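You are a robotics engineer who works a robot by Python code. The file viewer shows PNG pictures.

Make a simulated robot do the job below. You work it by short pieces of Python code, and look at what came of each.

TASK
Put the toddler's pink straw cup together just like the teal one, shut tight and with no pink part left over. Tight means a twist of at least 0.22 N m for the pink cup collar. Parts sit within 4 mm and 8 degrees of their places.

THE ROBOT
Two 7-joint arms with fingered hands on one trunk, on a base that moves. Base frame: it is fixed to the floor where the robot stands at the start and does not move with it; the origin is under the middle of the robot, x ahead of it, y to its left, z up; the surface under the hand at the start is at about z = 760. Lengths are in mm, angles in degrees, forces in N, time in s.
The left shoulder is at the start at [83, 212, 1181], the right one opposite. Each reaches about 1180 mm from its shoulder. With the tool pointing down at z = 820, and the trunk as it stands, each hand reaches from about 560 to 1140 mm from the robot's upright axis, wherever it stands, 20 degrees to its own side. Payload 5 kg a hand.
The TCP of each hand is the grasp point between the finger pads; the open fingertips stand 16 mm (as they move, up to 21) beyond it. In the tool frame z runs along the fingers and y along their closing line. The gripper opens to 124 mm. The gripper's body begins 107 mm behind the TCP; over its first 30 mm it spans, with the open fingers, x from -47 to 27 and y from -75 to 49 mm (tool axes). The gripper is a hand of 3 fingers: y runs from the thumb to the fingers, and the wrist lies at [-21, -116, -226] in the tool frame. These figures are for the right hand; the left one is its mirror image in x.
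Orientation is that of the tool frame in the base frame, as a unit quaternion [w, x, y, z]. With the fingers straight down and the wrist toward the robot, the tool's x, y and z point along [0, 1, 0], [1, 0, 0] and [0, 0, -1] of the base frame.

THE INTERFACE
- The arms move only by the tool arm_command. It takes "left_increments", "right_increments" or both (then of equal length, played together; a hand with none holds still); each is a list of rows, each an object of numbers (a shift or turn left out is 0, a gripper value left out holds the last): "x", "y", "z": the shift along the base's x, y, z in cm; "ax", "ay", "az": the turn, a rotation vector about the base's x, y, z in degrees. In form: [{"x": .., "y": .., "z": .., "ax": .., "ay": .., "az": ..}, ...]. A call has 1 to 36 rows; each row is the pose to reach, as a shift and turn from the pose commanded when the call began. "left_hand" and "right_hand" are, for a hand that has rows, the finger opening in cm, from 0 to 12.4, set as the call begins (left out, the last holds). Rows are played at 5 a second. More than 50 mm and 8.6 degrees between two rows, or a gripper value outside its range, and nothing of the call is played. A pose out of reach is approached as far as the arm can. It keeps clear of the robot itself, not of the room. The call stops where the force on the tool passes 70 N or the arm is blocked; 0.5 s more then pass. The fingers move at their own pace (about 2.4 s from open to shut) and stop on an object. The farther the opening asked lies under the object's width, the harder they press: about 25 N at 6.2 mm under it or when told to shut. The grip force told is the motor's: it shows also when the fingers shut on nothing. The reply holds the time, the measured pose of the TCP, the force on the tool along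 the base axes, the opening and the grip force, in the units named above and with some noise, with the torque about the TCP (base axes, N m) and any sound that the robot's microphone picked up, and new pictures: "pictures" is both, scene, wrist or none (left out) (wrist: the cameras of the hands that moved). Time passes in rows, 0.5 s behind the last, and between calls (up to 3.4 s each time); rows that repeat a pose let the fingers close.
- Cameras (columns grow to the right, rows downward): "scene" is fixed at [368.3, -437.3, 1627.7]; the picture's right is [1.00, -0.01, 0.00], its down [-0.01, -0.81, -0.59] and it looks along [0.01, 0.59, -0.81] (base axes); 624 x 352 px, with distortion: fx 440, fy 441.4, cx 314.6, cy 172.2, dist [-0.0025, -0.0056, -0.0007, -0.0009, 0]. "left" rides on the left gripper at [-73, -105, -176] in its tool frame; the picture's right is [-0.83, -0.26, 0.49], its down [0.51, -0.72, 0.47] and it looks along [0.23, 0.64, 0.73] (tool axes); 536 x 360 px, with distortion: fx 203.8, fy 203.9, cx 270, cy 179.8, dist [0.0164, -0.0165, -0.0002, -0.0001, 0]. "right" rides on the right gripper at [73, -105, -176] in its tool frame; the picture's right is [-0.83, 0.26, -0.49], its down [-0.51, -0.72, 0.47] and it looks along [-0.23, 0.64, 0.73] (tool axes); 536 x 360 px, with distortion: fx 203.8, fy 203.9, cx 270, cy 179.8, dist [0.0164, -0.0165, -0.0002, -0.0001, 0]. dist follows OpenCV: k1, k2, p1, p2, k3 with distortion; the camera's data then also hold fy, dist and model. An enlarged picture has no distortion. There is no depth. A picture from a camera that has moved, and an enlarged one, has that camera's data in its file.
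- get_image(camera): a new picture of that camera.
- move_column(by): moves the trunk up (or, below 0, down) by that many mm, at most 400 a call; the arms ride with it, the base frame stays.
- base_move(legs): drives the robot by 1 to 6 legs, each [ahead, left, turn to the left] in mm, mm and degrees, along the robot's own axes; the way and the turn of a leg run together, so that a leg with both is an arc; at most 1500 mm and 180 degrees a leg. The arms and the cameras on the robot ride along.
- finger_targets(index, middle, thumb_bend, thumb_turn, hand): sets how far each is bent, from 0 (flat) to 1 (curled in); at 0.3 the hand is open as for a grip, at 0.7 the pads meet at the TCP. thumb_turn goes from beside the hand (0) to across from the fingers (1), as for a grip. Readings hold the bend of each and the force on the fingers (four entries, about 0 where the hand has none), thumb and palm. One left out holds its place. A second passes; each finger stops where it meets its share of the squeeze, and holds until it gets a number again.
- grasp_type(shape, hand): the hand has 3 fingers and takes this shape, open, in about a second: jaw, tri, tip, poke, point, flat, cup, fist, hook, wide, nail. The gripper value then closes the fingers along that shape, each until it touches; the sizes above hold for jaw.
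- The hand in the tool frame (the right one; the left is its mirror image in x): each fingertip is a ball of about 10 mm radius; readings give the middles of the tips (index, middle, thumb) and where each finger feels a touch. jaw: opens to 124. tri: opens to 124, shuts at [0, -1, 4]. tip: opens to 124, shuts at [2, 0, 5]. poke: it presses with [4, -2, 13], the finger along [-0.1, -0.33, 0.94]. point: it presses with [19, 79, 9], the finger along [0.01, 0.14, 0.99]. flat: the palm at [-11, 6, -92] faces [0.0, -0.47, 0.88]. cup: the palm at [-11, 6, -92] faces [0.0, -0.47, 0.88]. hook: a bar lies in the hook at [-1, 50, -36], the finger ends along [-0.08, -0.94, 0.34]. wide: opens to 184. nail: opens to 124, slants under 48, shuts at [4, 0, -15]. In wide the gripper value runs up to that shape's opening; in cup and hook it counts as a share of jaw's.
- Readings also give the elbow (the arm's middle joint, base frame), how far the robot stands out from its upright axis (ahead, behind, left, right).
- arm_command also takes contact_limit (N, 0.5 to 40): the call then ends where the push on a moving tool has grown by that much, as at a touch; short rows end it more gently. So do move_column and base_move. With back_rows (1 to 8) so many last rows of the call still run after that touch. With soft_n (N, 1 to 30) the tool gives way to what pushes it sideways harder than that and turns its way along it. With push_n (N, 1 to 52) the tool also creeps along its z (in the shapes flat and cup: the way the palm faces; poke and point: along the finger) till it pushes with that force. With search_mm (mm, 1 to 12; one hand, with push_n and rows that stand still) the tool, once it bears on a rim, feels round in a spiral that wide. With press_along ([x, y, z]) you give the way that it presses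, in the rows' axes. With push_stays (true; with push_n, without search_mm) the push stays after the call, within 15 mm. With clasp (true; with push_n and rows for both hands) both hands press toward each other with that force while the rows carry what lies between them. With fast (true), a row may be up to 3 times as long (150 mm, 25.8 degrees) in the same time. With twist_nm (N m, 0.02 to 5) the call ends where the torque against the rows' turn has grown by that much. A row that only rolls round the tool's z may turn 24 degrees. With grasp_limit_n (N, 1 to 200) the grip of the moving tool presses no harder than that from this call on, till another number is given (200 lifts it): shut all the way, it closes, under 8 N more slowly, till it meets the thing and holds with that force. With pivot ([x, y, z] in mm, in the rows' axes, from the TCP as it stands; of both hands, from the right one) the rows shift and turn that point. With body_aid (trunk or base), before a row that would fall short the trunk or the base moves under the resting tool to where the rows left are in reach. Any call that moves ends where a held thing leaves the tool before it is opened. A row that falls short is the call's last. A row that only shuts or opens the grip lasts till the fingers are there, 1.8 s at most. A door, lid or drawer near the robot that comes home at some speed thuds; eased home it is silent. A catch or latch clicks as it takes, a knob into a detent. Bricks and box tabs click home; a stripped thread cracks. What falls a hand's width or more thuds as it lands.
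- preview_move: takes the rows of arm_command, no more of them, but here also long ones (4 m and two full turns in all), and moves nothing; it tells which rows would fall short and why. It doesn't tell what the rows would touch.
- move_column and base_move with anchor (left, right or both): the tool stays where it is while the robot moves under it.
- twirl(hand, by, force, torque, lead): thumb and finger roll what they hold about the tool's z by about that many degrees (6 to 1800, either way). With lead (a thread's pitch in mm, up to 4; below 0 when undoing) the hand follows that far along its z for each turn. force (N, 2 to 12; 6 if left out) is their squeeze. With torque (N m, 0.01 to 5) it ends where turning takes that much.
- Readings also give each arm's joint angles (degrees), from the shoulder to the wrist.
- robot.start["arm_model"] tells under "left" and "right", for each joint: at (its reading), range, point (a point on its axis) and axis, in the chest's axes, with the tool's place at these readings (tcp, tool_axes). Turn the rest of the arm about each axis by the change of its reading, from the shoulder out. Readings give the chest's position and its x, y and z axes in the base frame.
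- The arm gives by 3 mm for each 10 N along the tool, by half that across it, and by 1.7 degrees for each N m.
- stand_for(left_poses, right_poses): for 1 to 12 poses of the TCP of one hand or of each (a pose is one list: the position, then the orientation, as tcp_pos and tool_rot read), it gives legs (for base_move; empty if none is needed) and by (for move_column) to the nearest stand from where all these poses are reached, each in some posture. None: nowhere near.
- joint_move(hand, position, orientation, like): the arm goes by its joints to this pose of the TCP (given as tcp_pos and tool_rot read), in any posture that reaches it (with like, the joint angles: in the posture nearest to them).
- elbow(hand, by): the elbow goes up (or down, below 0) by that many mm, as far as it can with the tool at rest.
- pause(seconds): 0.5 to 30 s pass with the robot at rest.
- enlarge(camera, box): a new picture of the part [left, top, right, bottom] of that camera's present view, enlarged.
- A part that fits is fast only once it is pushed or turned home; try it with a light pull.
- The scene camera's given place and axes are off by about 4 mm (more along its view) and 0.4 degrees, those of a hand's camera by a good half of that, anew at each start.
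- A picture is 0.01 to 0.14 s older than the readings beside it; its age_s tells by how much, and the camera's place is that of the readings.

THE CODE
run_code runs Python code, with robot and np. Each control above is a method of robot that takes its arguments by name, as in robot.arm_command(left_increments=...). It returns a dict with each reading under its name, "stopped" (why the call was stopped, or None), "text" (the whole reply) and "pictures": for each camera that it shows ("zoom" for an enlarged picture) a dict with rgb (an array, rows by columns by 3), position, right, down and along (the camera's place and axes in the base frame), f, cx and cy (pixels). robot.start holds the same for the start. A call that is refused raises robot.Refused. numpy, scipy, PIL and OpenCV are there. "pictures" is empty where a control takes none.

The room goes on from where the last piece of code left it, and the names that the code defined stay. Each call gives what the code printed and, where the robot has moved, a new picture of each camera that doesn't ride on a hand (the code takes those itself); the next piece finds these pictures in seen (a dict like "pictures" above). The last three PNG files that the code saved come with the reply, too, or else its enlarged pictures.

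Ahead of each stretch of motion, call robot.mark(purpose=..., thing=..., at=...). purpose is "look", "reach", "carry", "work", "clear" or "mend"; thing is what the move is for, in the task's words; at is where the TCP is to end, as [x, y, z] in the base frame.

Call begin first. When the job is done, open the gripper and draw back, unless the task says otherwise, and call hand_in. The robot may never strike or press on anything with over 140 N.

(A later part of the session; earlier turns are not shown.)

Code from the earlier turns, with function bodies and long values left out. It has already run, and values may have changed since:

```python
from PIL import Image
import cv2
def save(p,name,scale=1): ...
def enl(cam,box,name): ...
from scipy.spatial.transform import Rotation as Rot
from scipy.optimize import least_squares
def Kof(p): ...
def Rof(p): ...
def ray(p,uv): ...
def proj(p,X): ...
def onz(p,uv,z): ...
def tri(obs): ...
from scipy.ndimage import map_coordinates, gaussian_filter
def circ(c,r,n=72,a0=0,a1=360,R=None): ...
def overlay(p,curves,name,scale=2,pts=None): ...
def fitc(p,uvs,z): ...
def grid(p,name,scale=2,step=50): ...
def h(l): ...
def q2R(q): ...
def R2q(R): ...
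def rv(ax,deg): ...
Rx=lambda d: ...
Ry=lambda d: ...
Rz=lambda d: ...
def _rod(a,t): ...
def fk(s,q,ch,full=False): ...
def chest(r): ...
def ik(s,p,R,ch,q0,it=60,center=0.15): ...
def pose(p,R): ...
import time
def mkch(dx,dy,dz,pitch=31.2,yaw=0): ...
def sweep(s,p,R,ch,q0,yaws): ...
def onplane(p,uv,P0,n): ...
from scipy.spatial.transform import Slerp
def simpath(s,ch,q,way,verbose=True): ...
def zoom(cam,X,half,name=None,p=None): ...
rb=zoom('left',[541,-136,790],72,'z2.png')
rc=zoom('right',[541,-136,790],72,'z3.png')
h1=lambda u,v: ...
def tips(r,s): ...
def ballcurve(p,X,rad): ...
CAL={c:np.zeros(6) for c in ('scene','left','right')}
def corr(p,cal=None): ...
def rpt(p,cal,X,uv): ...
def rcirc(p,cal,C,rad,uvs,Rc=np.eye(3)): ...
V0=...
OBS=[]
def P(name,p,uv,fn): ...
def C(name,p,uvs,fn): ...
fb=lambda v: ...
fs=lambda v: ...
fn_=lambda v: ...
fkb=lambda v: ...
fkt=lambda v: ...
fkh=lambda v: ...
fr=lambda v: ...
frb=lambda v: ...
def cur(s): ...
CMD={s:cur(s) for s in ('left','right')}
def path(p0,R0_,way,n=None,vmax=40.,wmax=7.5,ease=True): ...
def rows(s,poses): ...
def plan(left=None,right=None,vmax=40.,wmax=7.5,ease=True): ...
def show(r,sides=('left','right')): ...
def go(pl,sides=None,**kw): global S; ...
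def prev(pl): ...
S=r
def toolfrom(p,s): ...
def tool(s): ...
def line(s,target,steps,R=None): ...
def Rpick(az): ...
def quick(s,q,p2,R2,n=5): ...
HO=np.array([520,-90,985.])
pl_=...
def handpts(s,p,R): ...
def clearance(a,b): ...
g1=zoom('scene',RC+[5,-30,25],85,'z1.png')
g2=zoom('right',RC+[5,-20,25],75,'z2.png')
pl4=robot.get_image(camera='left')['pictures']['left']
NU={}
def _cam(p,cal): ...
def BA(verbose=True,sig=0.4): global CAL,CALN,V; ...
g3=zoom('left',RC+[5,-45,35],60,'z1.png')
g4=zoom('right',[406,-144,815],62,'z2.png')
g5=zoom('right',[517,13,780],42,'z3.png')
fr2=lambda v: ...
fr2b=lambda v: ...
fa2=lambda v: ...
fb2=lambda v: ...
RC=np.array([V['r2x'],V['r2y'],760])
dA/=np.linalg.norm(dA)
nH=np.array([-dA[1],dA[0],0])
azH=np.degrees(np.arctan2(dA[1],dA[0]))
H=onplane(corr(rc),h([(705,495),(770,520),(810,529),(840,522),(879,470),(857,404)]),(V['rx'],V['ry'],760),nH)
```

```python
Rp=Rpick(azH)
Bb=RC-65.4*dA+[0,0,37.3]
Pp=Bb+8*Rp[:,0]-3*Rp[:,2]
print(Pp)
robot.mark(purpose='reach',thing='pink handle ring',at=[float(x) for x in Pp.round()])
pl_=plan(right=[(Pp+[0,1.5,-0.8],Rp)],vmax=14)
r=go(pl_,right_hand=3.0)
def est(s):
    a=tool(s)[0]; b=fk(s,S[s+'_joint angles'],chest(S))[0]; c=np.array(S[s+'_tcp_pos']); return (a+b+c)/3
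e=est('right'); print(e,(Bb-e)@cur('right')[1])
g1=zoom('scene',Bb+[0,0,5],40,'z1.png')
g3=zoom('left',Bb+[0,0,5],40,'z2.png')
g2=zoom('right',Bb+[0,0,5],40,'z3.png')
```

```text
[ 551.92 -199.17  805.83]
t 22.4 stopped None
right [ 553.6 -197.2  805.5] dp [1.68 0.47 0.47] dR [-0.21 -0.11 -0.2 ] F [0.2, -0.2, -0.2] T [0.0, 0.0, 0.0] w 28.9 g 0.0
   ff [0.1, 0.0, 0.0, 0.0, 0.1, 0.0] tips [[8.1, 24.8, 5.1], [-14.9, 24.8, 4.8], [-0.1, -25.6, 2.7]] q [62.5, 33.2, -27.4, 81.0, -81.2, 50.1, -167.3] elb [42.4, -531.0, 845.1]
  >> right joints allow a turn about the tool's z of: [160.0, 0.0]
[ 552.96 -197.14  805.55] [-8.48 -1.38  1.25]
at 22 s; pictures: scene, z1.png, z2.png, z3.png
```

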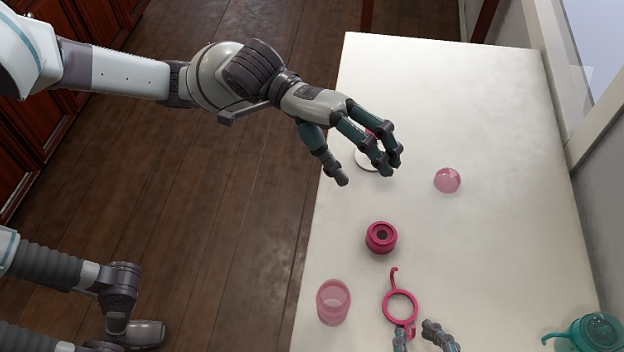

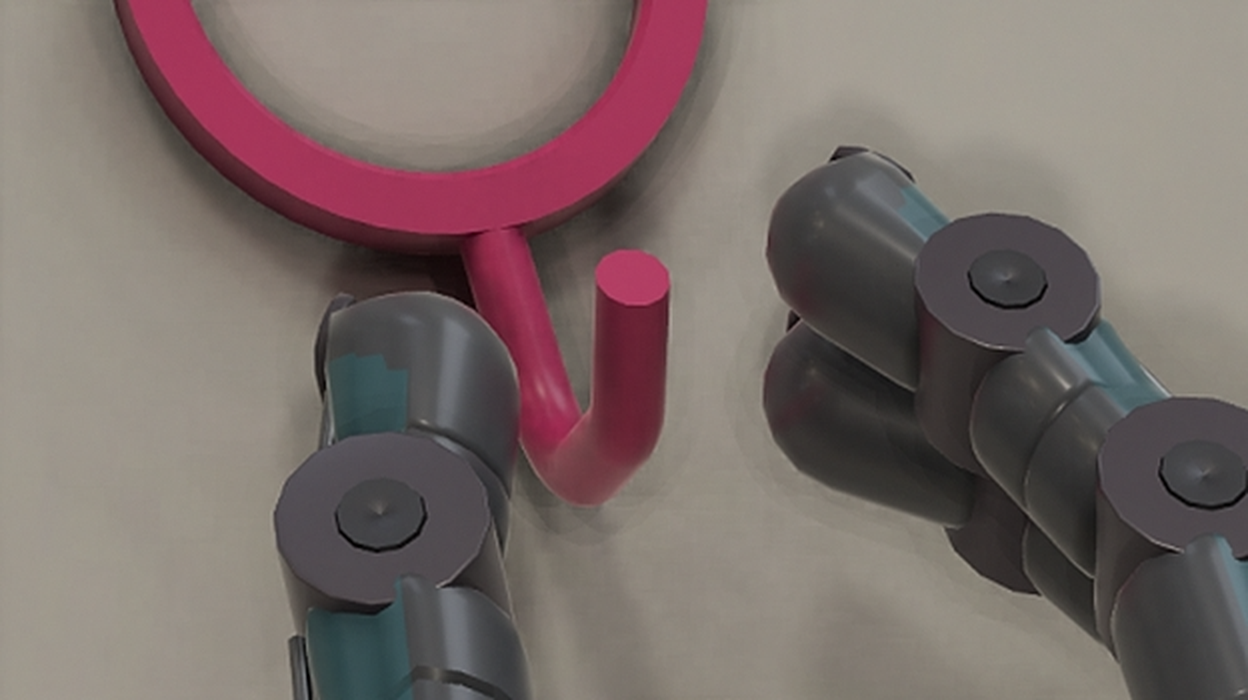

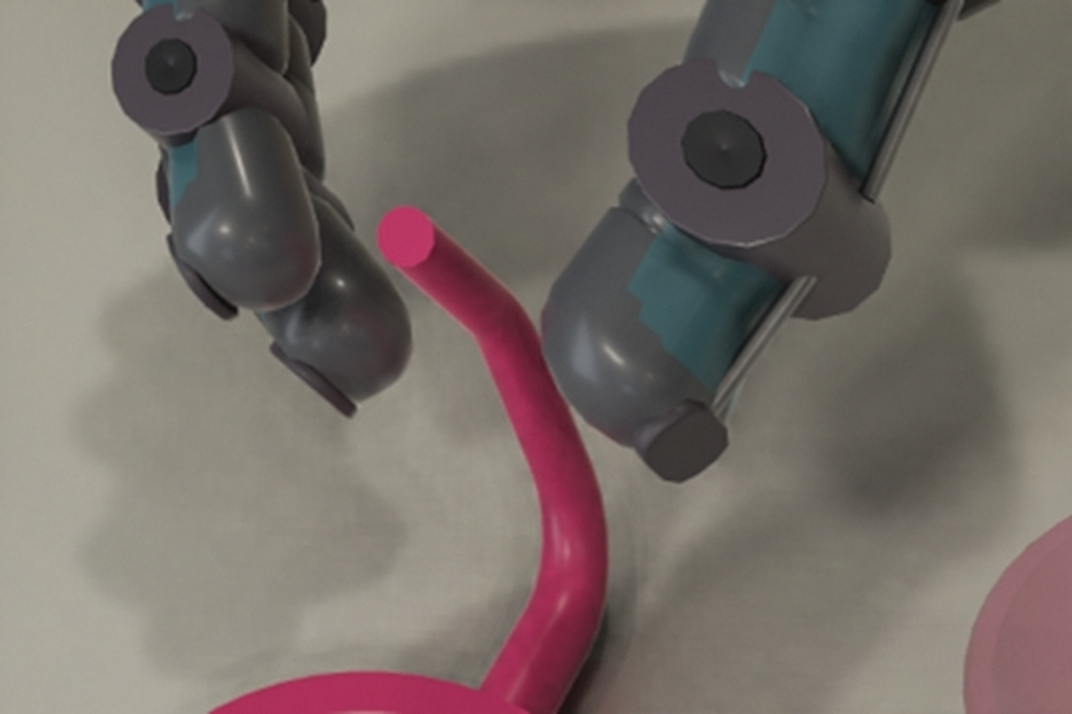

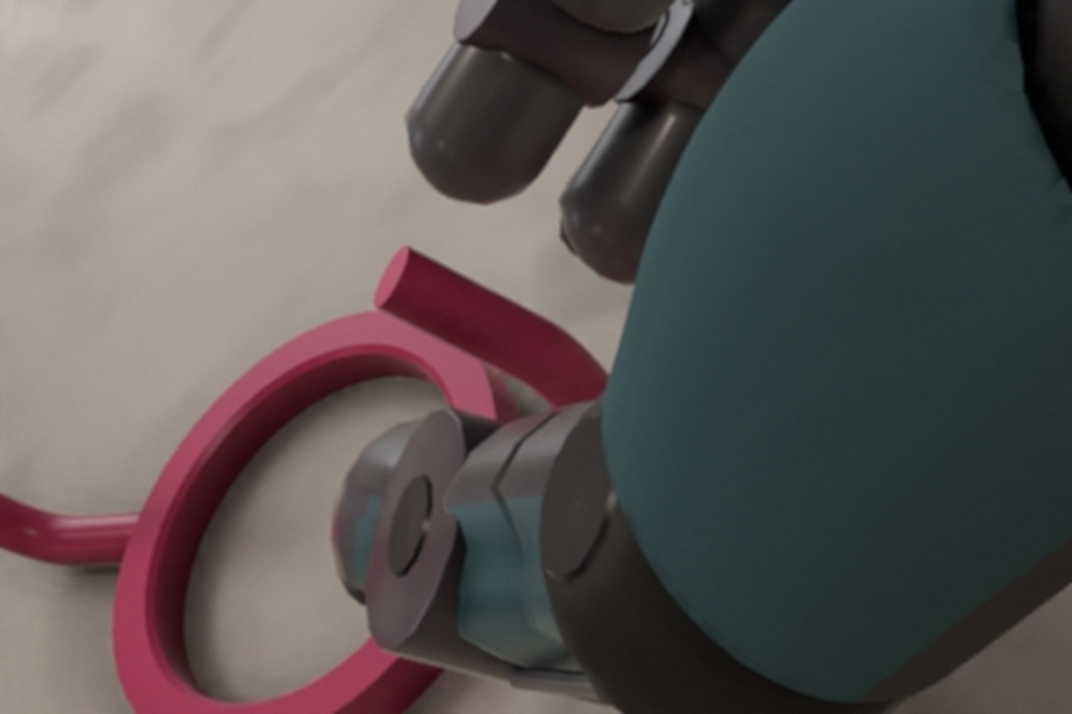

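```python
a=tri([(corr(g1),h1(838,243)),(corr(g3),h1(246,235))]); b=tri([(corr(g1),h1(833,398)),(corr(g3),h1(340,332))]); c=tri([(corr(g1),h1(632,278)),(corr(g3),h1(406,237))]); d=tri([(corr(g1),h1(628,432)),(corr(g3),h1(497,316))])
th=tri([(corr(g1),h1(425,385)),(corr(g3),h1(635,345))])
for n,x in (('idx',a),('mid',b),('end',c),('bend',d),('thumb',th)): print(n,x,(x[0]-e)@cur('right')[1])
```

```text
idx (array([ 575.3, -185.3,  812.6]), array([1., 1.])) [ 9.68 24.    4.4 ]
mid (array([ 578.1, -195.1,  789.4]), array([1.1, 1.1])) [-15.63  25.11   4.68]
end (array([ 550.7, -190.9,  818.3]), array([0.6, 0.6])) [14.31 -1.18  0.72]
bend (array([ 552.7, -201.3,  798.4]), array([1., 1.])) [-8.18 -0.96 -0.77]
thumb (array([ 528.7, -199. ,  806.4]), array([0.1, 0.1])) [  1.7  -24.24   1.63]
at 22 s; pictures: none, as the robot has not moved
```

```python
Pc=CMD['right'][0]-2.8*Rp[:,2]-0.8*Rp[:,1]
r=go({'right':[(Pc,Rp)]})
r=go({'right':[(Pc,Rp)]*2},right_hand=0.0,grasp_limit_n=15)
g1=zoom('scene',Bb+[-5,30,0],75,'z1.png')
g3=zoom('left',Bb+[0,0,5],40,'z2.png')
```

```text
t 22.9 stopped None
right [ 553.2 -198.6  806.5] dp [1.64 1.73 0.33] dR [-0.18 -0.22 -0.18] F [0.1, 0.5, -0.1] T [-0.02, 0.03, -0.02] w 29.0 g 0.1
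   ff [0.0, 0.0, 0.1, 0.0, 0.1, 0.0] tips [[8.1, 24.8, 5.1], [-14.9, 24.8, 4.8], [0.6, -26.2, 2.8]] q [62.5, 33.4, -27.3, 81.1, -81.1, 50.3, -167.3] elb [44.3, -530.4, 847.3]
  >> right joints allow a turn about the tool's z of: [160.0, 0.0]
t 24.6 stopped None
right [ 553.2 -198.5  806.4] dp [1.64 1.83 0.23] dR [-0.21 -0.11 -0.2 ] F [0.1, -0.5, -0.7] T [0.03, -0.02, 0.02] w 3.2 g 15.0
   ff [9.1, 2.7, 0.0, 0.1, 12.0, 0.0] tips [[9.1, 8.8, 5.0], [-16.7, 9.7, 4.5], [-0.4, -14.0, 3.3]] q [62.5, 33.4, -27.3, 81.1, -81.1, 50.3, -167.3] elb [44.3, -530.4, 847.3]
  >> left_mean force: [0.1, 0.21, -0.14]
  >> right_mean force: [0.11, 0.02, 0.05]
  >> right_touch: [[7.8, 0.1, 4.9], [-13.8, 2.9, 8.0], [1.0, -7.0, 4.3]]
  >> right joints allow a turn about the tool's z of: [160.0, 0.0]
at 25 s; pictures: scene, z1.png, z2.png
```

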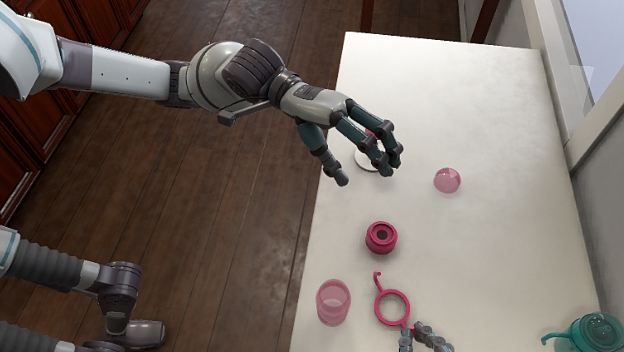

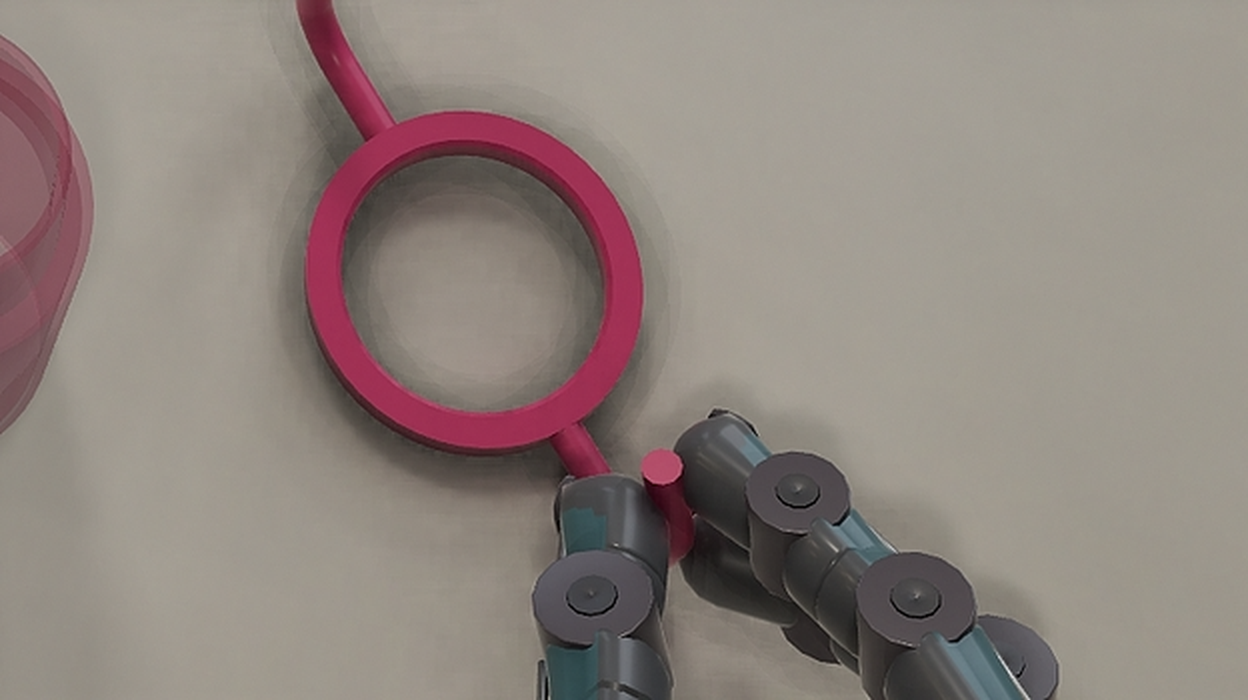

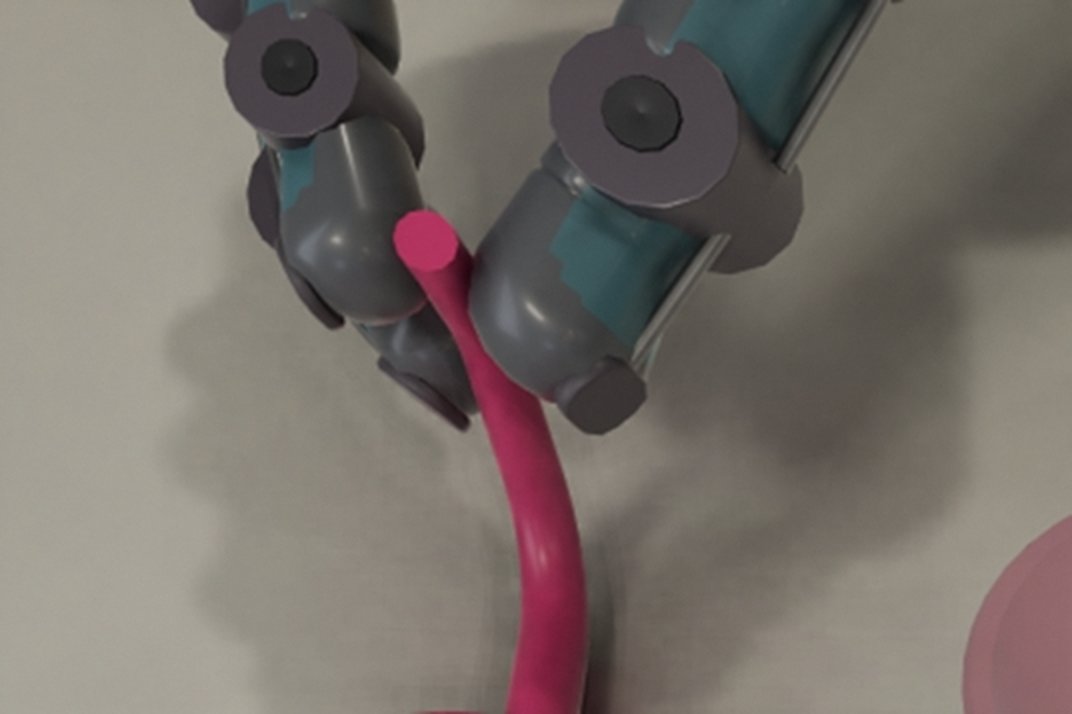

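```python
robot.mark(purpose='carry',thing='pink handle ring',at=[552,-200,850])
r=go({'right':[(Pc+[0,0,z],Rp) for z in (4,12,24,36,44)]})
Xr=np.array([523,-140,810.])
g1=zoom('scene',Xr+[0,0,15],80,'z1.png')
g3=zoom('left',Xr+[0,0,15],80,'z2.png')
g2=zoom('right',Xr+[0,0,15],75,'z3.png')
```

```text
t 26.0 stopped None
right [ 554.1 -198.3  850.9] dp [2.54 2.03 0.73] dR [-0.25 -0.15 -0.13] F [-0.1, 0.8, -0.3] T [-0.02, -0.03, 0.0] w 2.3 g 14.4
   ff [9.5, 3.7, 0.0, 0.1, 13.5, 0.0] tips [[8.2, 7.8, 5.0], [-16.4, 8.9, 3.9], [-0.4, -14.0, 3.3]] q [64.5, 35.3, -27.6, 84.4, -82.3, 50.8, -162.0] elb [50.0, -545.5, 861.5]
  >> right_touch: [[6.6, 0.6, 5.1], [-13.4, 3.6, 7.8], [-0.1, -5.9, 3.7]]
  >> right joints allow a turn about the tool's z of: [160.0, 0.0]
at 26 s; pictures: scene, z1.png, z2.png, z3.png
```

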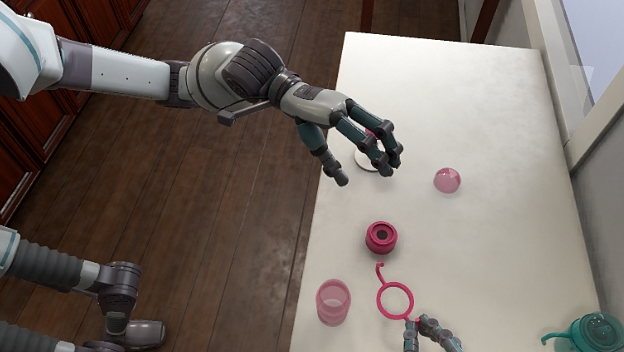

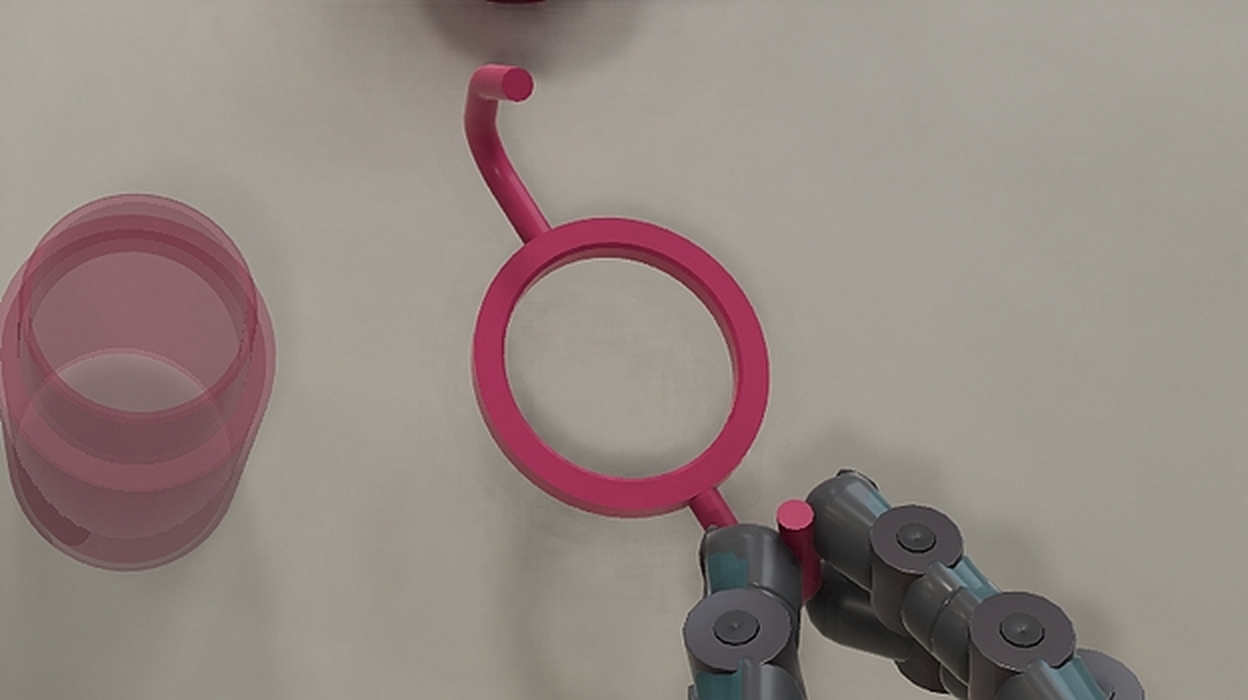

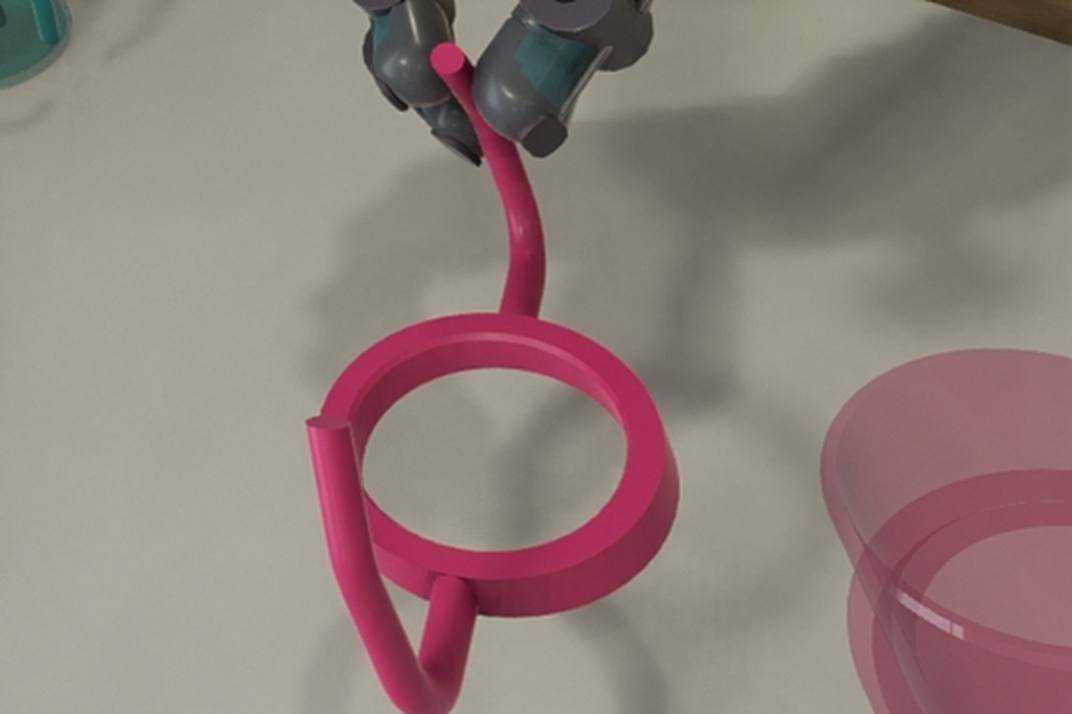

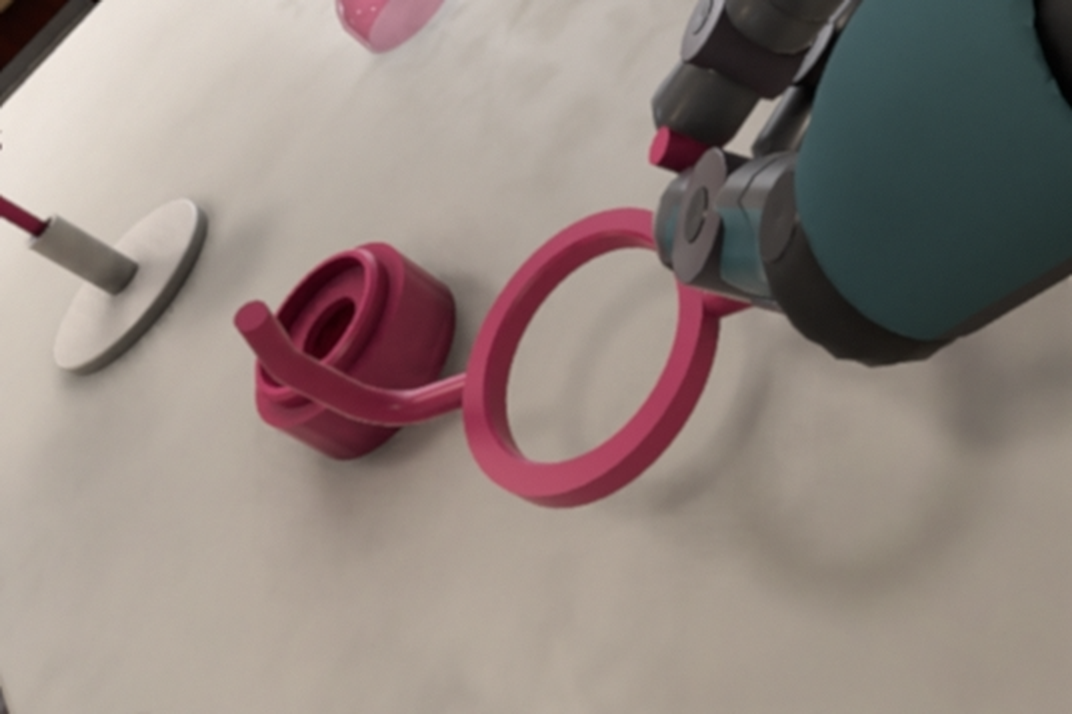

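```python
def sdpoly(P2,poly):
    poly=np.array(poly,float); d=np.full(P2.shape[:-1],1e9); ins=np.zeros(P2.shape[:-1],bool)
    x,y=P2[...,0],P2[...,1]
    for a,b in zip(poly,np.roll(poly,-1,0)):
        e=b-a; wx=x-a[0]; wy=y-a[1]
        if not (a[0]<=0 and b[0]<=0):
            t=np.clip((wx*e[0]+wy*e[1])/(e@e),0,1); d=np.minimum(d,np.hypot(wx-t*e[0],wy-t*e[1]))
        if e[1]!=0: ins^=((a[1]>y)!=(b[1]>y))&(x<a[0]+wy*e[0]/e[1])
    return np.where(ins,-d,d)
def revolved(poly):
    return lambda X: sdpoly(np.stack([np.hypot(X[...,0],X[...,1]),X[...,2]],-1),poly)
HP=np.array([(33,0),(50,-0.3),(57.5,1.5),(62.6,8.0),(64.7,15),(65.5,33.5),(57.6,50.5)])
def ring_sdf(X,ri=27.6):
    d=revolved([(ri,-3.5),(35,-3.5),(35,3.5),(ri+1,3.5),(ri,2.5)])(X)
    x=np.abs(X[...,0]); z=X[...,2]; dd=np.full(x.shape,1e9)
    for a,b in zip(HP[:-1],HP[1:]):
        e=b-a; t=np.clip(((x-a[0])*e[0]+(z-a[1])*e[1])/(e@e),0,1); dd=np.minimum(dd,np.hypot(x-a[0]-t*e[0],z-a[1]-t*e[1]))
    return np.minimum(d,np.hypot(dd,X[...,1])-4.0)
def pinkmask(p,thr=0.22):
    im=gaussian_filter(np.asarray(p['rgb']).astype(float),(0.6,0.6,0))
    return (im[...,0]-im[...,1])/(im[...,0]+im[...,1]+10)
def outline(p,thr=0.2,step=4,keep=None):
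    m=pinkmask(p); up=cv2.resize(m.astype(np.float32),None,fx=3,fy=3,interpolation=cv2.INTER_LINEAR)
    cs,_=cv2.findContours((up>thr).astype(np.uint8),cv2.RETR_LIST,cv2.CHAIN_APPROX_NONE)
    pts=np.concatenate([c[::step*3,0] for c in cs if len(c)>60]).astype(float); pts=(pts+.5)/3-.5
    H,W=m.shape; pts=pts[(pts[:,0]>2)&(pts[:,1]>2)&(pts[:,0]<W-3)&(pts[:,1]<H-3)]
    if keep is not None: pts=pts[keep(pts)]
    return pts
def raysdf(o,D,sdf,c,R,rad):
    ol=(o-c)@R; Dl=D@R; t0=-(Dl@ol)
    ts=t0[:,None]+np.arange(-rad,rad+1,2.5)[None]
    d=sdf(ol+ts[...,None]*Dl[:,None]); k=d.argmin(1); tb=ts[np.arange(len(D)),k]
    ts=tb[:,None]+np.linspace(-2.5,2.5,17)[None]
    return sdf(ol+ts[...,None]*Dl[:,None]).min(1)
def fitpose(views,sdf,c,R,rad=80,free=(0,1,2,3,4,5),gates=(8,3,1.2),name=None,shift=0.0,prior=None):
    """views: list of (picture, outline points); shift>0 lets each view have its own offset with that sigma"""
    data=[(corr(p),uv) for p,uv in views]; data=[(q['position'],np.atleast_2d(ray(q,uv)),uv,q) for q,uv in data]
    free=list(free); x=np.zeros(len(free)); c=np.array(c,float)
    def un(x):
        f=np.zeros(6); f[free]=x; return c+f[:3],Rot.from_rotvec(np.radians(f[3:])).as_matrix()@R
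    for g in gates:
        cc,RR=un(x); sel=[np.abs(raysdf(o,D,sdf,cc,RR,rad))<g for o,D,_,_ in data]
        def res(x):
            cc,RR=un(x); o_=[raysdf(o,D[s],sdf,cc,RR,rad) for (o,D,_,_),s in zip(data,sel)]
            if prior is not None: o_.append(x/np.array(prior)[free]*0.3)
            return np.concatenate(o_)
        x=least_squares(res,x,loss='cauchy',f_scale=g/4,diff_step=None,x_scale=1.0,jac=lambda x:np.stack([(res(x+e*0.05)-res(x-e*0.05))/0.1 for e in np.eye(len(x))],1),max_nfev=12).x
    cc,RR=un(x); ims=[]
    for (o,D,uv,q) in data:
        d=raysdf(o,D,sdf,cc,RR,rad); s=np.abs(d)<gates[-1]; print('  view',q['cam'],'n',s.sum(),'/',len(s),'mean %.2f rms %.2f'%(d[s].mean(),np.sqrt((d[s]**2).mean())))
        im=np.asarray(q['rgb']).astype(np.uint8).copy()
        for u,k in zip(uv,d): cv2.circle(im,(int(round(u[0])),int(round(u[1]))),1,(0,255,0) if abs(k)<0.6 else ((255,255,0) if abs(k)<gates[-1] else (0,0,255)),-1)
        ims.append(cv2.copyMakeBorder(im,0,360-im.shape[0],0,624-im.shape[1],cv2.BORDER_CONSTANT))
    if name:
        while len(ims)%2: ims.append(ims[0]*0)
        Image.fromarray(np.concatenate([np.concatenate(ims[i:i+2],1) for i in range(0,len(ims),2)],0)).save(name)
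    return cc,RR
A3=tri([(corr(g1),h1(517,84)),(corr(g3),h1(328,423)),(corr(g2),h1(252,317))]); B3=tri([(corr(g1),h1(795,515)),(corr(g3),h1(447,59)),(corr(g2),h1(660,147))]); print(A3,B3)
xr=A3[0]-B3[0]; xr/=np.linalg.norm(xr); yr=np.cross([0,0,1],xr); yr/=np.linalg.norm(yr); zr=np.cross(xr,yr)
t0=time.time()
cR,RR=fitpose([(g,outline(g)) for g in (g1,g2,g3)],ring_sdf,(A3[0]+B3[0])/2-53.5*zr,np.c_[xr,yr,zr],name='fit.png')
print(cR,RR,time.time()-t0)
pT=est('right'); RT=cur('right')[1]
ring_in_R=((cR-pT)@RT,RT.T@RR); print(ring_in_R)
```

```text
(array([497.3, -92.4, 865.1]), array([0.6, 1.2, 1.1])) (array([ 549.1, -192.1,  860.9]), array([0.5, 1.3, 1. ]))
  view scene n 263 / 532 mean -0.12 rms 0.38
  view right n 160 / 285 mean -0.05 rms 0.55
  view left n 241 / 436 mean 0.03 rms 0.64
[ 523.85 -139.22  809.72] [[-0.46 -0.89 -0.01]
 [ 0.89 -0.46 -0.03]
 [ 0.02 -0.02  1.  ]] 9.5523681640625
(array([-10.98, -19.15,  75.68]), array([[ 0.41, -0.14,  0.9 ],
       [-0.31, -0.95, -0.01],
       [ 0.86, -0.27, -0.44]]))
at 26 s; pictures: fit.png
```

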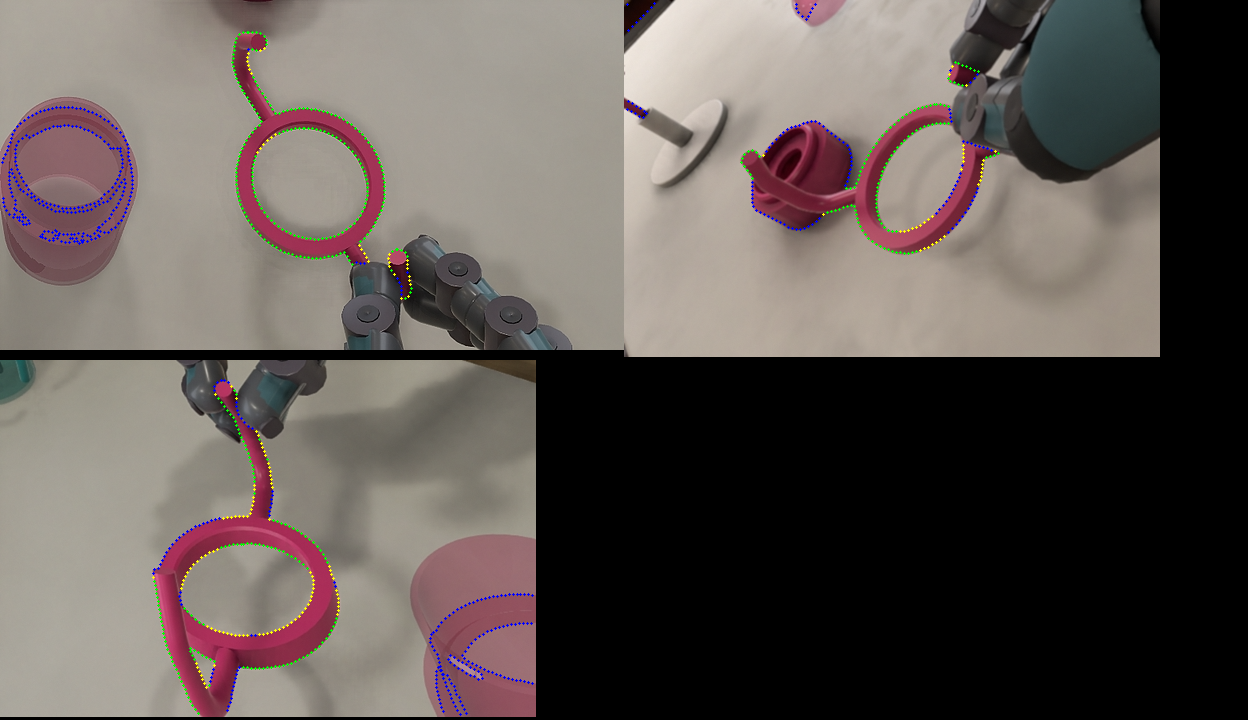

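```python
def ringpts(c,R):
    P_=np.r_[circ([0,0,0],35,12),np.c_[HP[:,0],0*HP[:,0],HP[:,1]],np.c_[-HP[:,0],0*HP[:,0],HP[:,1]]]; return c+P_@R.T
for gam,phi,bet in [(-30,130,10),(-30,130,-5),(-20,125,0),(-25,120,5)]:
    Q=Rz(gam)@Ry(phi)@Rx(bet)@Rz(-8.9); Rr=Q@Rpick(98.9)
    Rg=Rr@ring_in_R[1]; pr_=HO-Rr@ring_in_R[0]
    zL=Rg[:,2]; yL=Rg[:,1]; Rl=np.c_[np.cross(yL,zL),yL,zL]
    a=quick('right',np.array(S['right_joint angles']),pr_,Rr,6); b=quick('left',np.array(S['left_joint angles']),HO,Rl,4)
    print(gam,phi,bet,pr_,'R e%.0f m%.0f'%(a[1],a[2]),a[0].round(0),a[3][5].round(0),'| L e%.0f m%.0f'%(b[1],b[2]),b[0].round(0),b[3][5].round(0),'dL',np.degrees(Rot.from_matrix(Rl@CMD['left'][1].T).magnitude()).round(),'zL',zL,'clr',clearance((HO,Rl),(pr_,Rr)).round())
```

```text
-30 130 10 [ 493.17 -156.24  951.71] R e0 m36 [ 84.  48. -55.  92. -49.  64. -32.] [ 468. -400. 1019.] | L e0 m19 [ 72.  39. -43. 111.  55. -22.  -4.] [ 373.  111. 1037.] dL 18.0 zL [ 0.55 -0.56 -0.62] clr -31.0
-30 130 -5 [ 509.62 -154.29  940.57] R e0 m33 [ 86.  42. -58.  77. -39.  77. -51.] [ 530. -406.  971.] | L e0 m18 [ 65.  31. -36. 117.  26. -37.   6.] [ 332.   69. 1050.] dL 22.0 zL [ 0.69 -0.34 -0.63] clr -31.0
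-20 125 0 [ 518.98 -158.45  945.9 ] R e0 m31 [ 93.  40. -63.  72. -41.  84. -54.] [ 564. -403.  999.] | L e0 m17 [ 59.  25. -32. 118.  13. -36.  11.] [ 313.   53. 1026.] dL 21.0 zL [ 0.76 -0.31 -0.56] clr -31.0
-25 120 5 [ 510.08 -160.39  950.91] R e0 m34 [ 88.  45. -57.  84. -49.  73. -46.] [ 511. -404. 1025.] | L e0 m18 [ 60.  31. -35. 114.  28. -20.   4.] [ 337.   86. 1001.] dL 21.0 zL [ 0.73 -0.48 -0.49] clr -31.0
at 26 s; pictures: none, as the robot has not moved
```

```python
Q=Rz(-30)@Ry(130)@Rx(5)@Rz(-8.9); Rr=Q@Rpick(98.9)
Rg=Rr@ring_in_R[1]; pr_=HO-Rr@ring_in_R[0]
zL=Rg[:,2]; yL=Rg[:,1]; Rl=np.c_[np.cross(yL,zL),yL,zL]
p0,R0_=CMD['right']
mid=Slerp([0,1],Rot.from_matrix([R0_,Rr]))(0.45).as_matrix()
wr=path(p0,R0_,[(np.array([545,-200,925.]),mid),(pr_,Rr)],wmax=7.0)
n=len(wr)
pLw=HO-2*Rl[:,0]-60*zL
wl=[CMD['left']]*(n-10)+path(*CMD['left'],[(pLw,Rl)],n=10)
pl_={'left':wl,'right':wr}; print(n); prev(pl_)
for a,b in zip(wl,wr):
    X=ringpts(b[0]+b[1]@ring_in_R[0],b[1]@ring_in_R[1]); T=np.array(S['left_fingertips'])@a[1].T+a[0]
    print(int(X[:,2].min()),int(np.min(np.linalg.norm(X-[406,-144,850],axis=1))),int(np.min(np.linalg.norm(X[:,None]-T[None],axis=2))),end=' | ')
```

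```text
20
every row is in reach
left fingertips at the last pose, as now bent (base frame): [[496.0, -99.0, 1059.0], [513.0, -83.0, 1063.0], [464.0, -32.0, 978.0]]
right fingertips at the last pose, as now bent (base frame): [[502.0, -149.0, 938.0], [483.0, -148.0, 952.0], [507.0, -157.0, 960.0]]
812 85 185 | 823 78 173 | 837 76 161 | 850 80 152 | 863 89 143 | 874 99 139 | 885 111 133 | 895 120 130 | 903 124 130 | 911 126 131 | 918 128 127 | 925 129 117 | 932 131 108 | 938 133 98 | 944 135 87 | 945 137 78 | 945 138 71 | 944 138 63 | 944 136 59 | 943 135 58 |
at 26 s; pictures: scene
```

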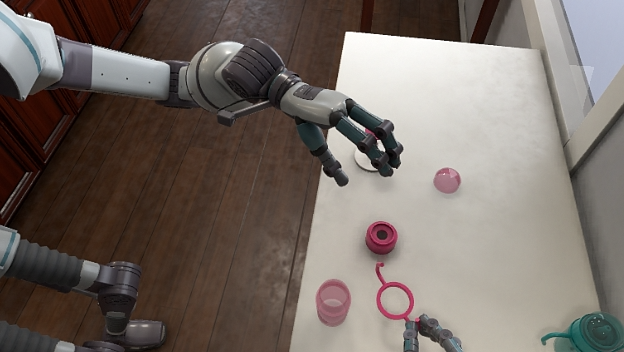

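```python
robot.mark(purpose='carry',thing='pink handle ring',at=[float(x) for x in pr_.round()])
r=go(pl_)
pT=est('right'); RT=cur('right')[1]
c0=pT+RT@ring_in_R[0]; R0g=RT@ring_in_R[1]
g1=zoom('scene',c0+15*R0g[:,2],80); g3=zoom('left',c0+15*R0g[:,2],80); g2=zoom('right',c0+15*R0g[:,2],75)
cR,RR=fitpose([(g,outline(g)) for g in (g1,g2,g3)],ring_sdf,c0,R0g,name='fit.png')
print(cR,c0,np.degrees(Rot.from_matrix(RR@R0g.T).as_rotvec()))
pLe=est('left'); RLe=cur('left')[1]; print('in left',(cR-pLe)@RLe,RLe.T@RR, 'left dp',pLe-CMD['left'][0])
```

```text
t 30.5 stopped None
left [ 482.   -61.3 1023.6] dp [-0.33  0.73  1.14] dR [ 0.22 -0.1   0.21] F [0.3, -0.2, 0.7] T [0.0, 0.01, -0.02] w 92.2 g 0.1
   ff [0.0, 0.1, 0.0, 0.0, 0.0, 0.0] tips [[-9.1, 53.2, 5.2], [15.0, 54.2, 6.3], [-0.1, -56.9, 4.3]] q [66.8, 39.5, -34.8, 120.6, 45.1, -32.0, 3.1] elb [60.2, 428.1, 887.8]
right [ 500.7 -155.3  948.6] dp [2.12 0.84 0.78] dR [-0.06  0.04  0.23] F [0.4, -0.5, -0.9] T [-0.05, 0.02, 0.0] w 1.1 g 14.9
   ff [12.5, 2.7, 0.1, 0.0, 14.0, 0.1] tips [[8.2, 7.5, 5.0], [-14.9, 8.5, 3.8], [0.3, -14.3, 3.0]] q [75.4, 40.3, -39.5, 87.3, -56.3, 76.0, -32.5] elb [86.7, -576.1, 925.2]
  >> right_touch: [[7.0, 1.0, 5.0], [-12.5, 1.9, 9.1], [1.3, -5.9, 4.8]]
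  >> left joints allow a turn about the tool's z of: [280.0, -140.0]
  >> right joints allow a turn about the tool's z of: [360.0, -260.0]
  view scene n 141 / 366 mean 0.16 rms 0.57
  view right n 132 / 664 mean -0.25 rms 0.66
  view left n 107 / 193 mean -0.18 rms 0.54
[529.14 -88.4  981.85] [520.33 -89.22 985.62] [-2.96  2.25 -6.22]
in left [ 7.89 -0.32 68.31] [[ 0.99 -0.01 -0.12]
 [ 0.02  1.    0.03]
 [ 0.12 -0.03  0.99]] left dp [-0.16  1.16  1.4 ]
at 30 s; pictures: scene, fit.png
```

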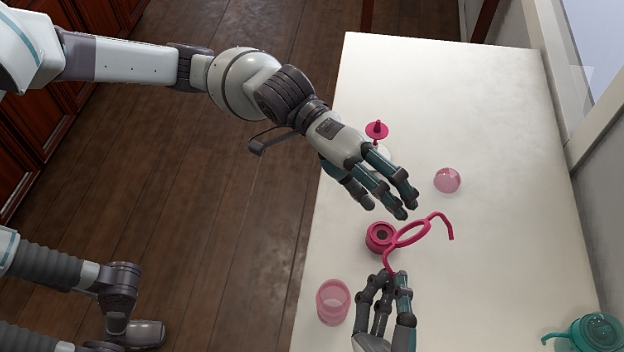

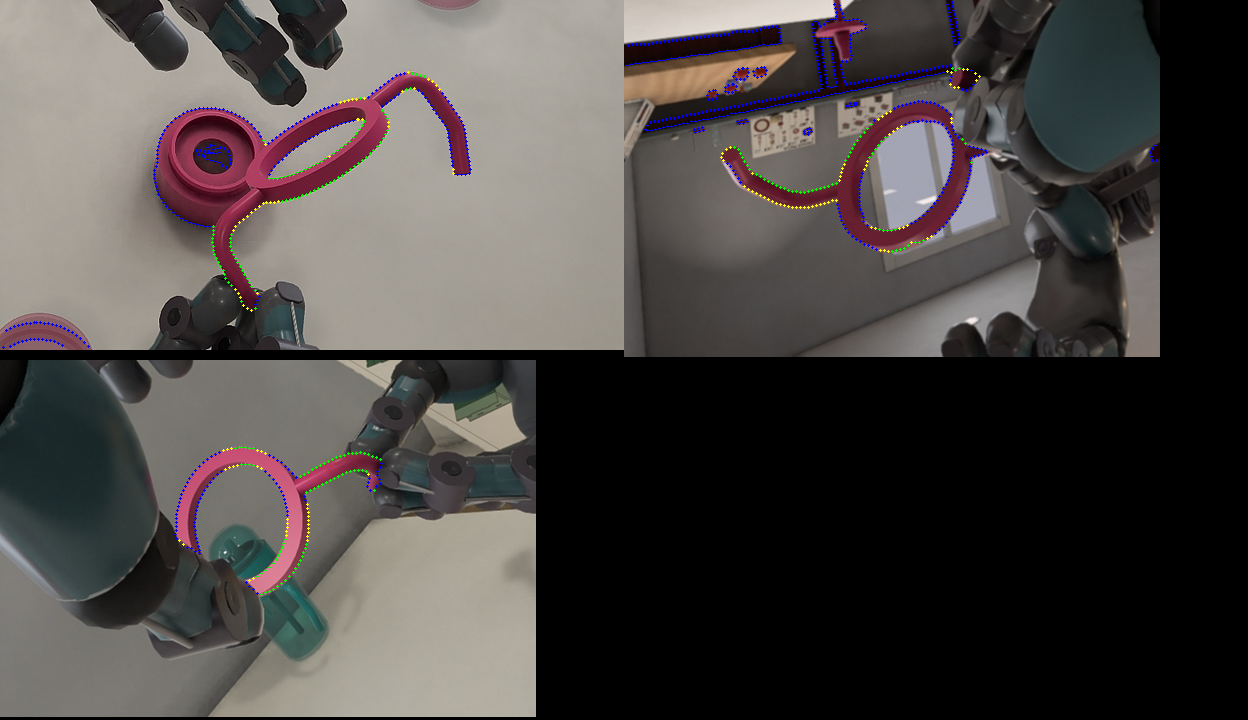

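```python
cR,RR=fitpose([(g,outline(g)) for g in (g1,g2,g3)],ring_sdf,cR,RR,name='fit.png',gates=(10,5,2.5,1.2))
print(cR,np.degrees(Rot.from_matrix(RR@R0g.T).as_rotvec()))
print('in left',(cR-pLe)@RLe,RLe.T@RR)
save(g1,'z1.png',2); save(g3,'z2.png',2)
```

```text
view scene n 236 / 366 mean 0.08 rms 0.46
  view right n 64 / 664 mean -0.05 rms 0.68
  view left n 132 / 193 mean -0.08 rms 0.56
[530.41 -89.02 982.09] [-4.52  0.41 -7.61]
in left [ 8.41  0.65 69.22] [[ 0.99 -0.02 -0.14]
 [ 0.03  1.    0.07]
 [ 0.13 -0.08  0.99]]
at 30 s; pictures: fit.png, z1.png, z2.png
```

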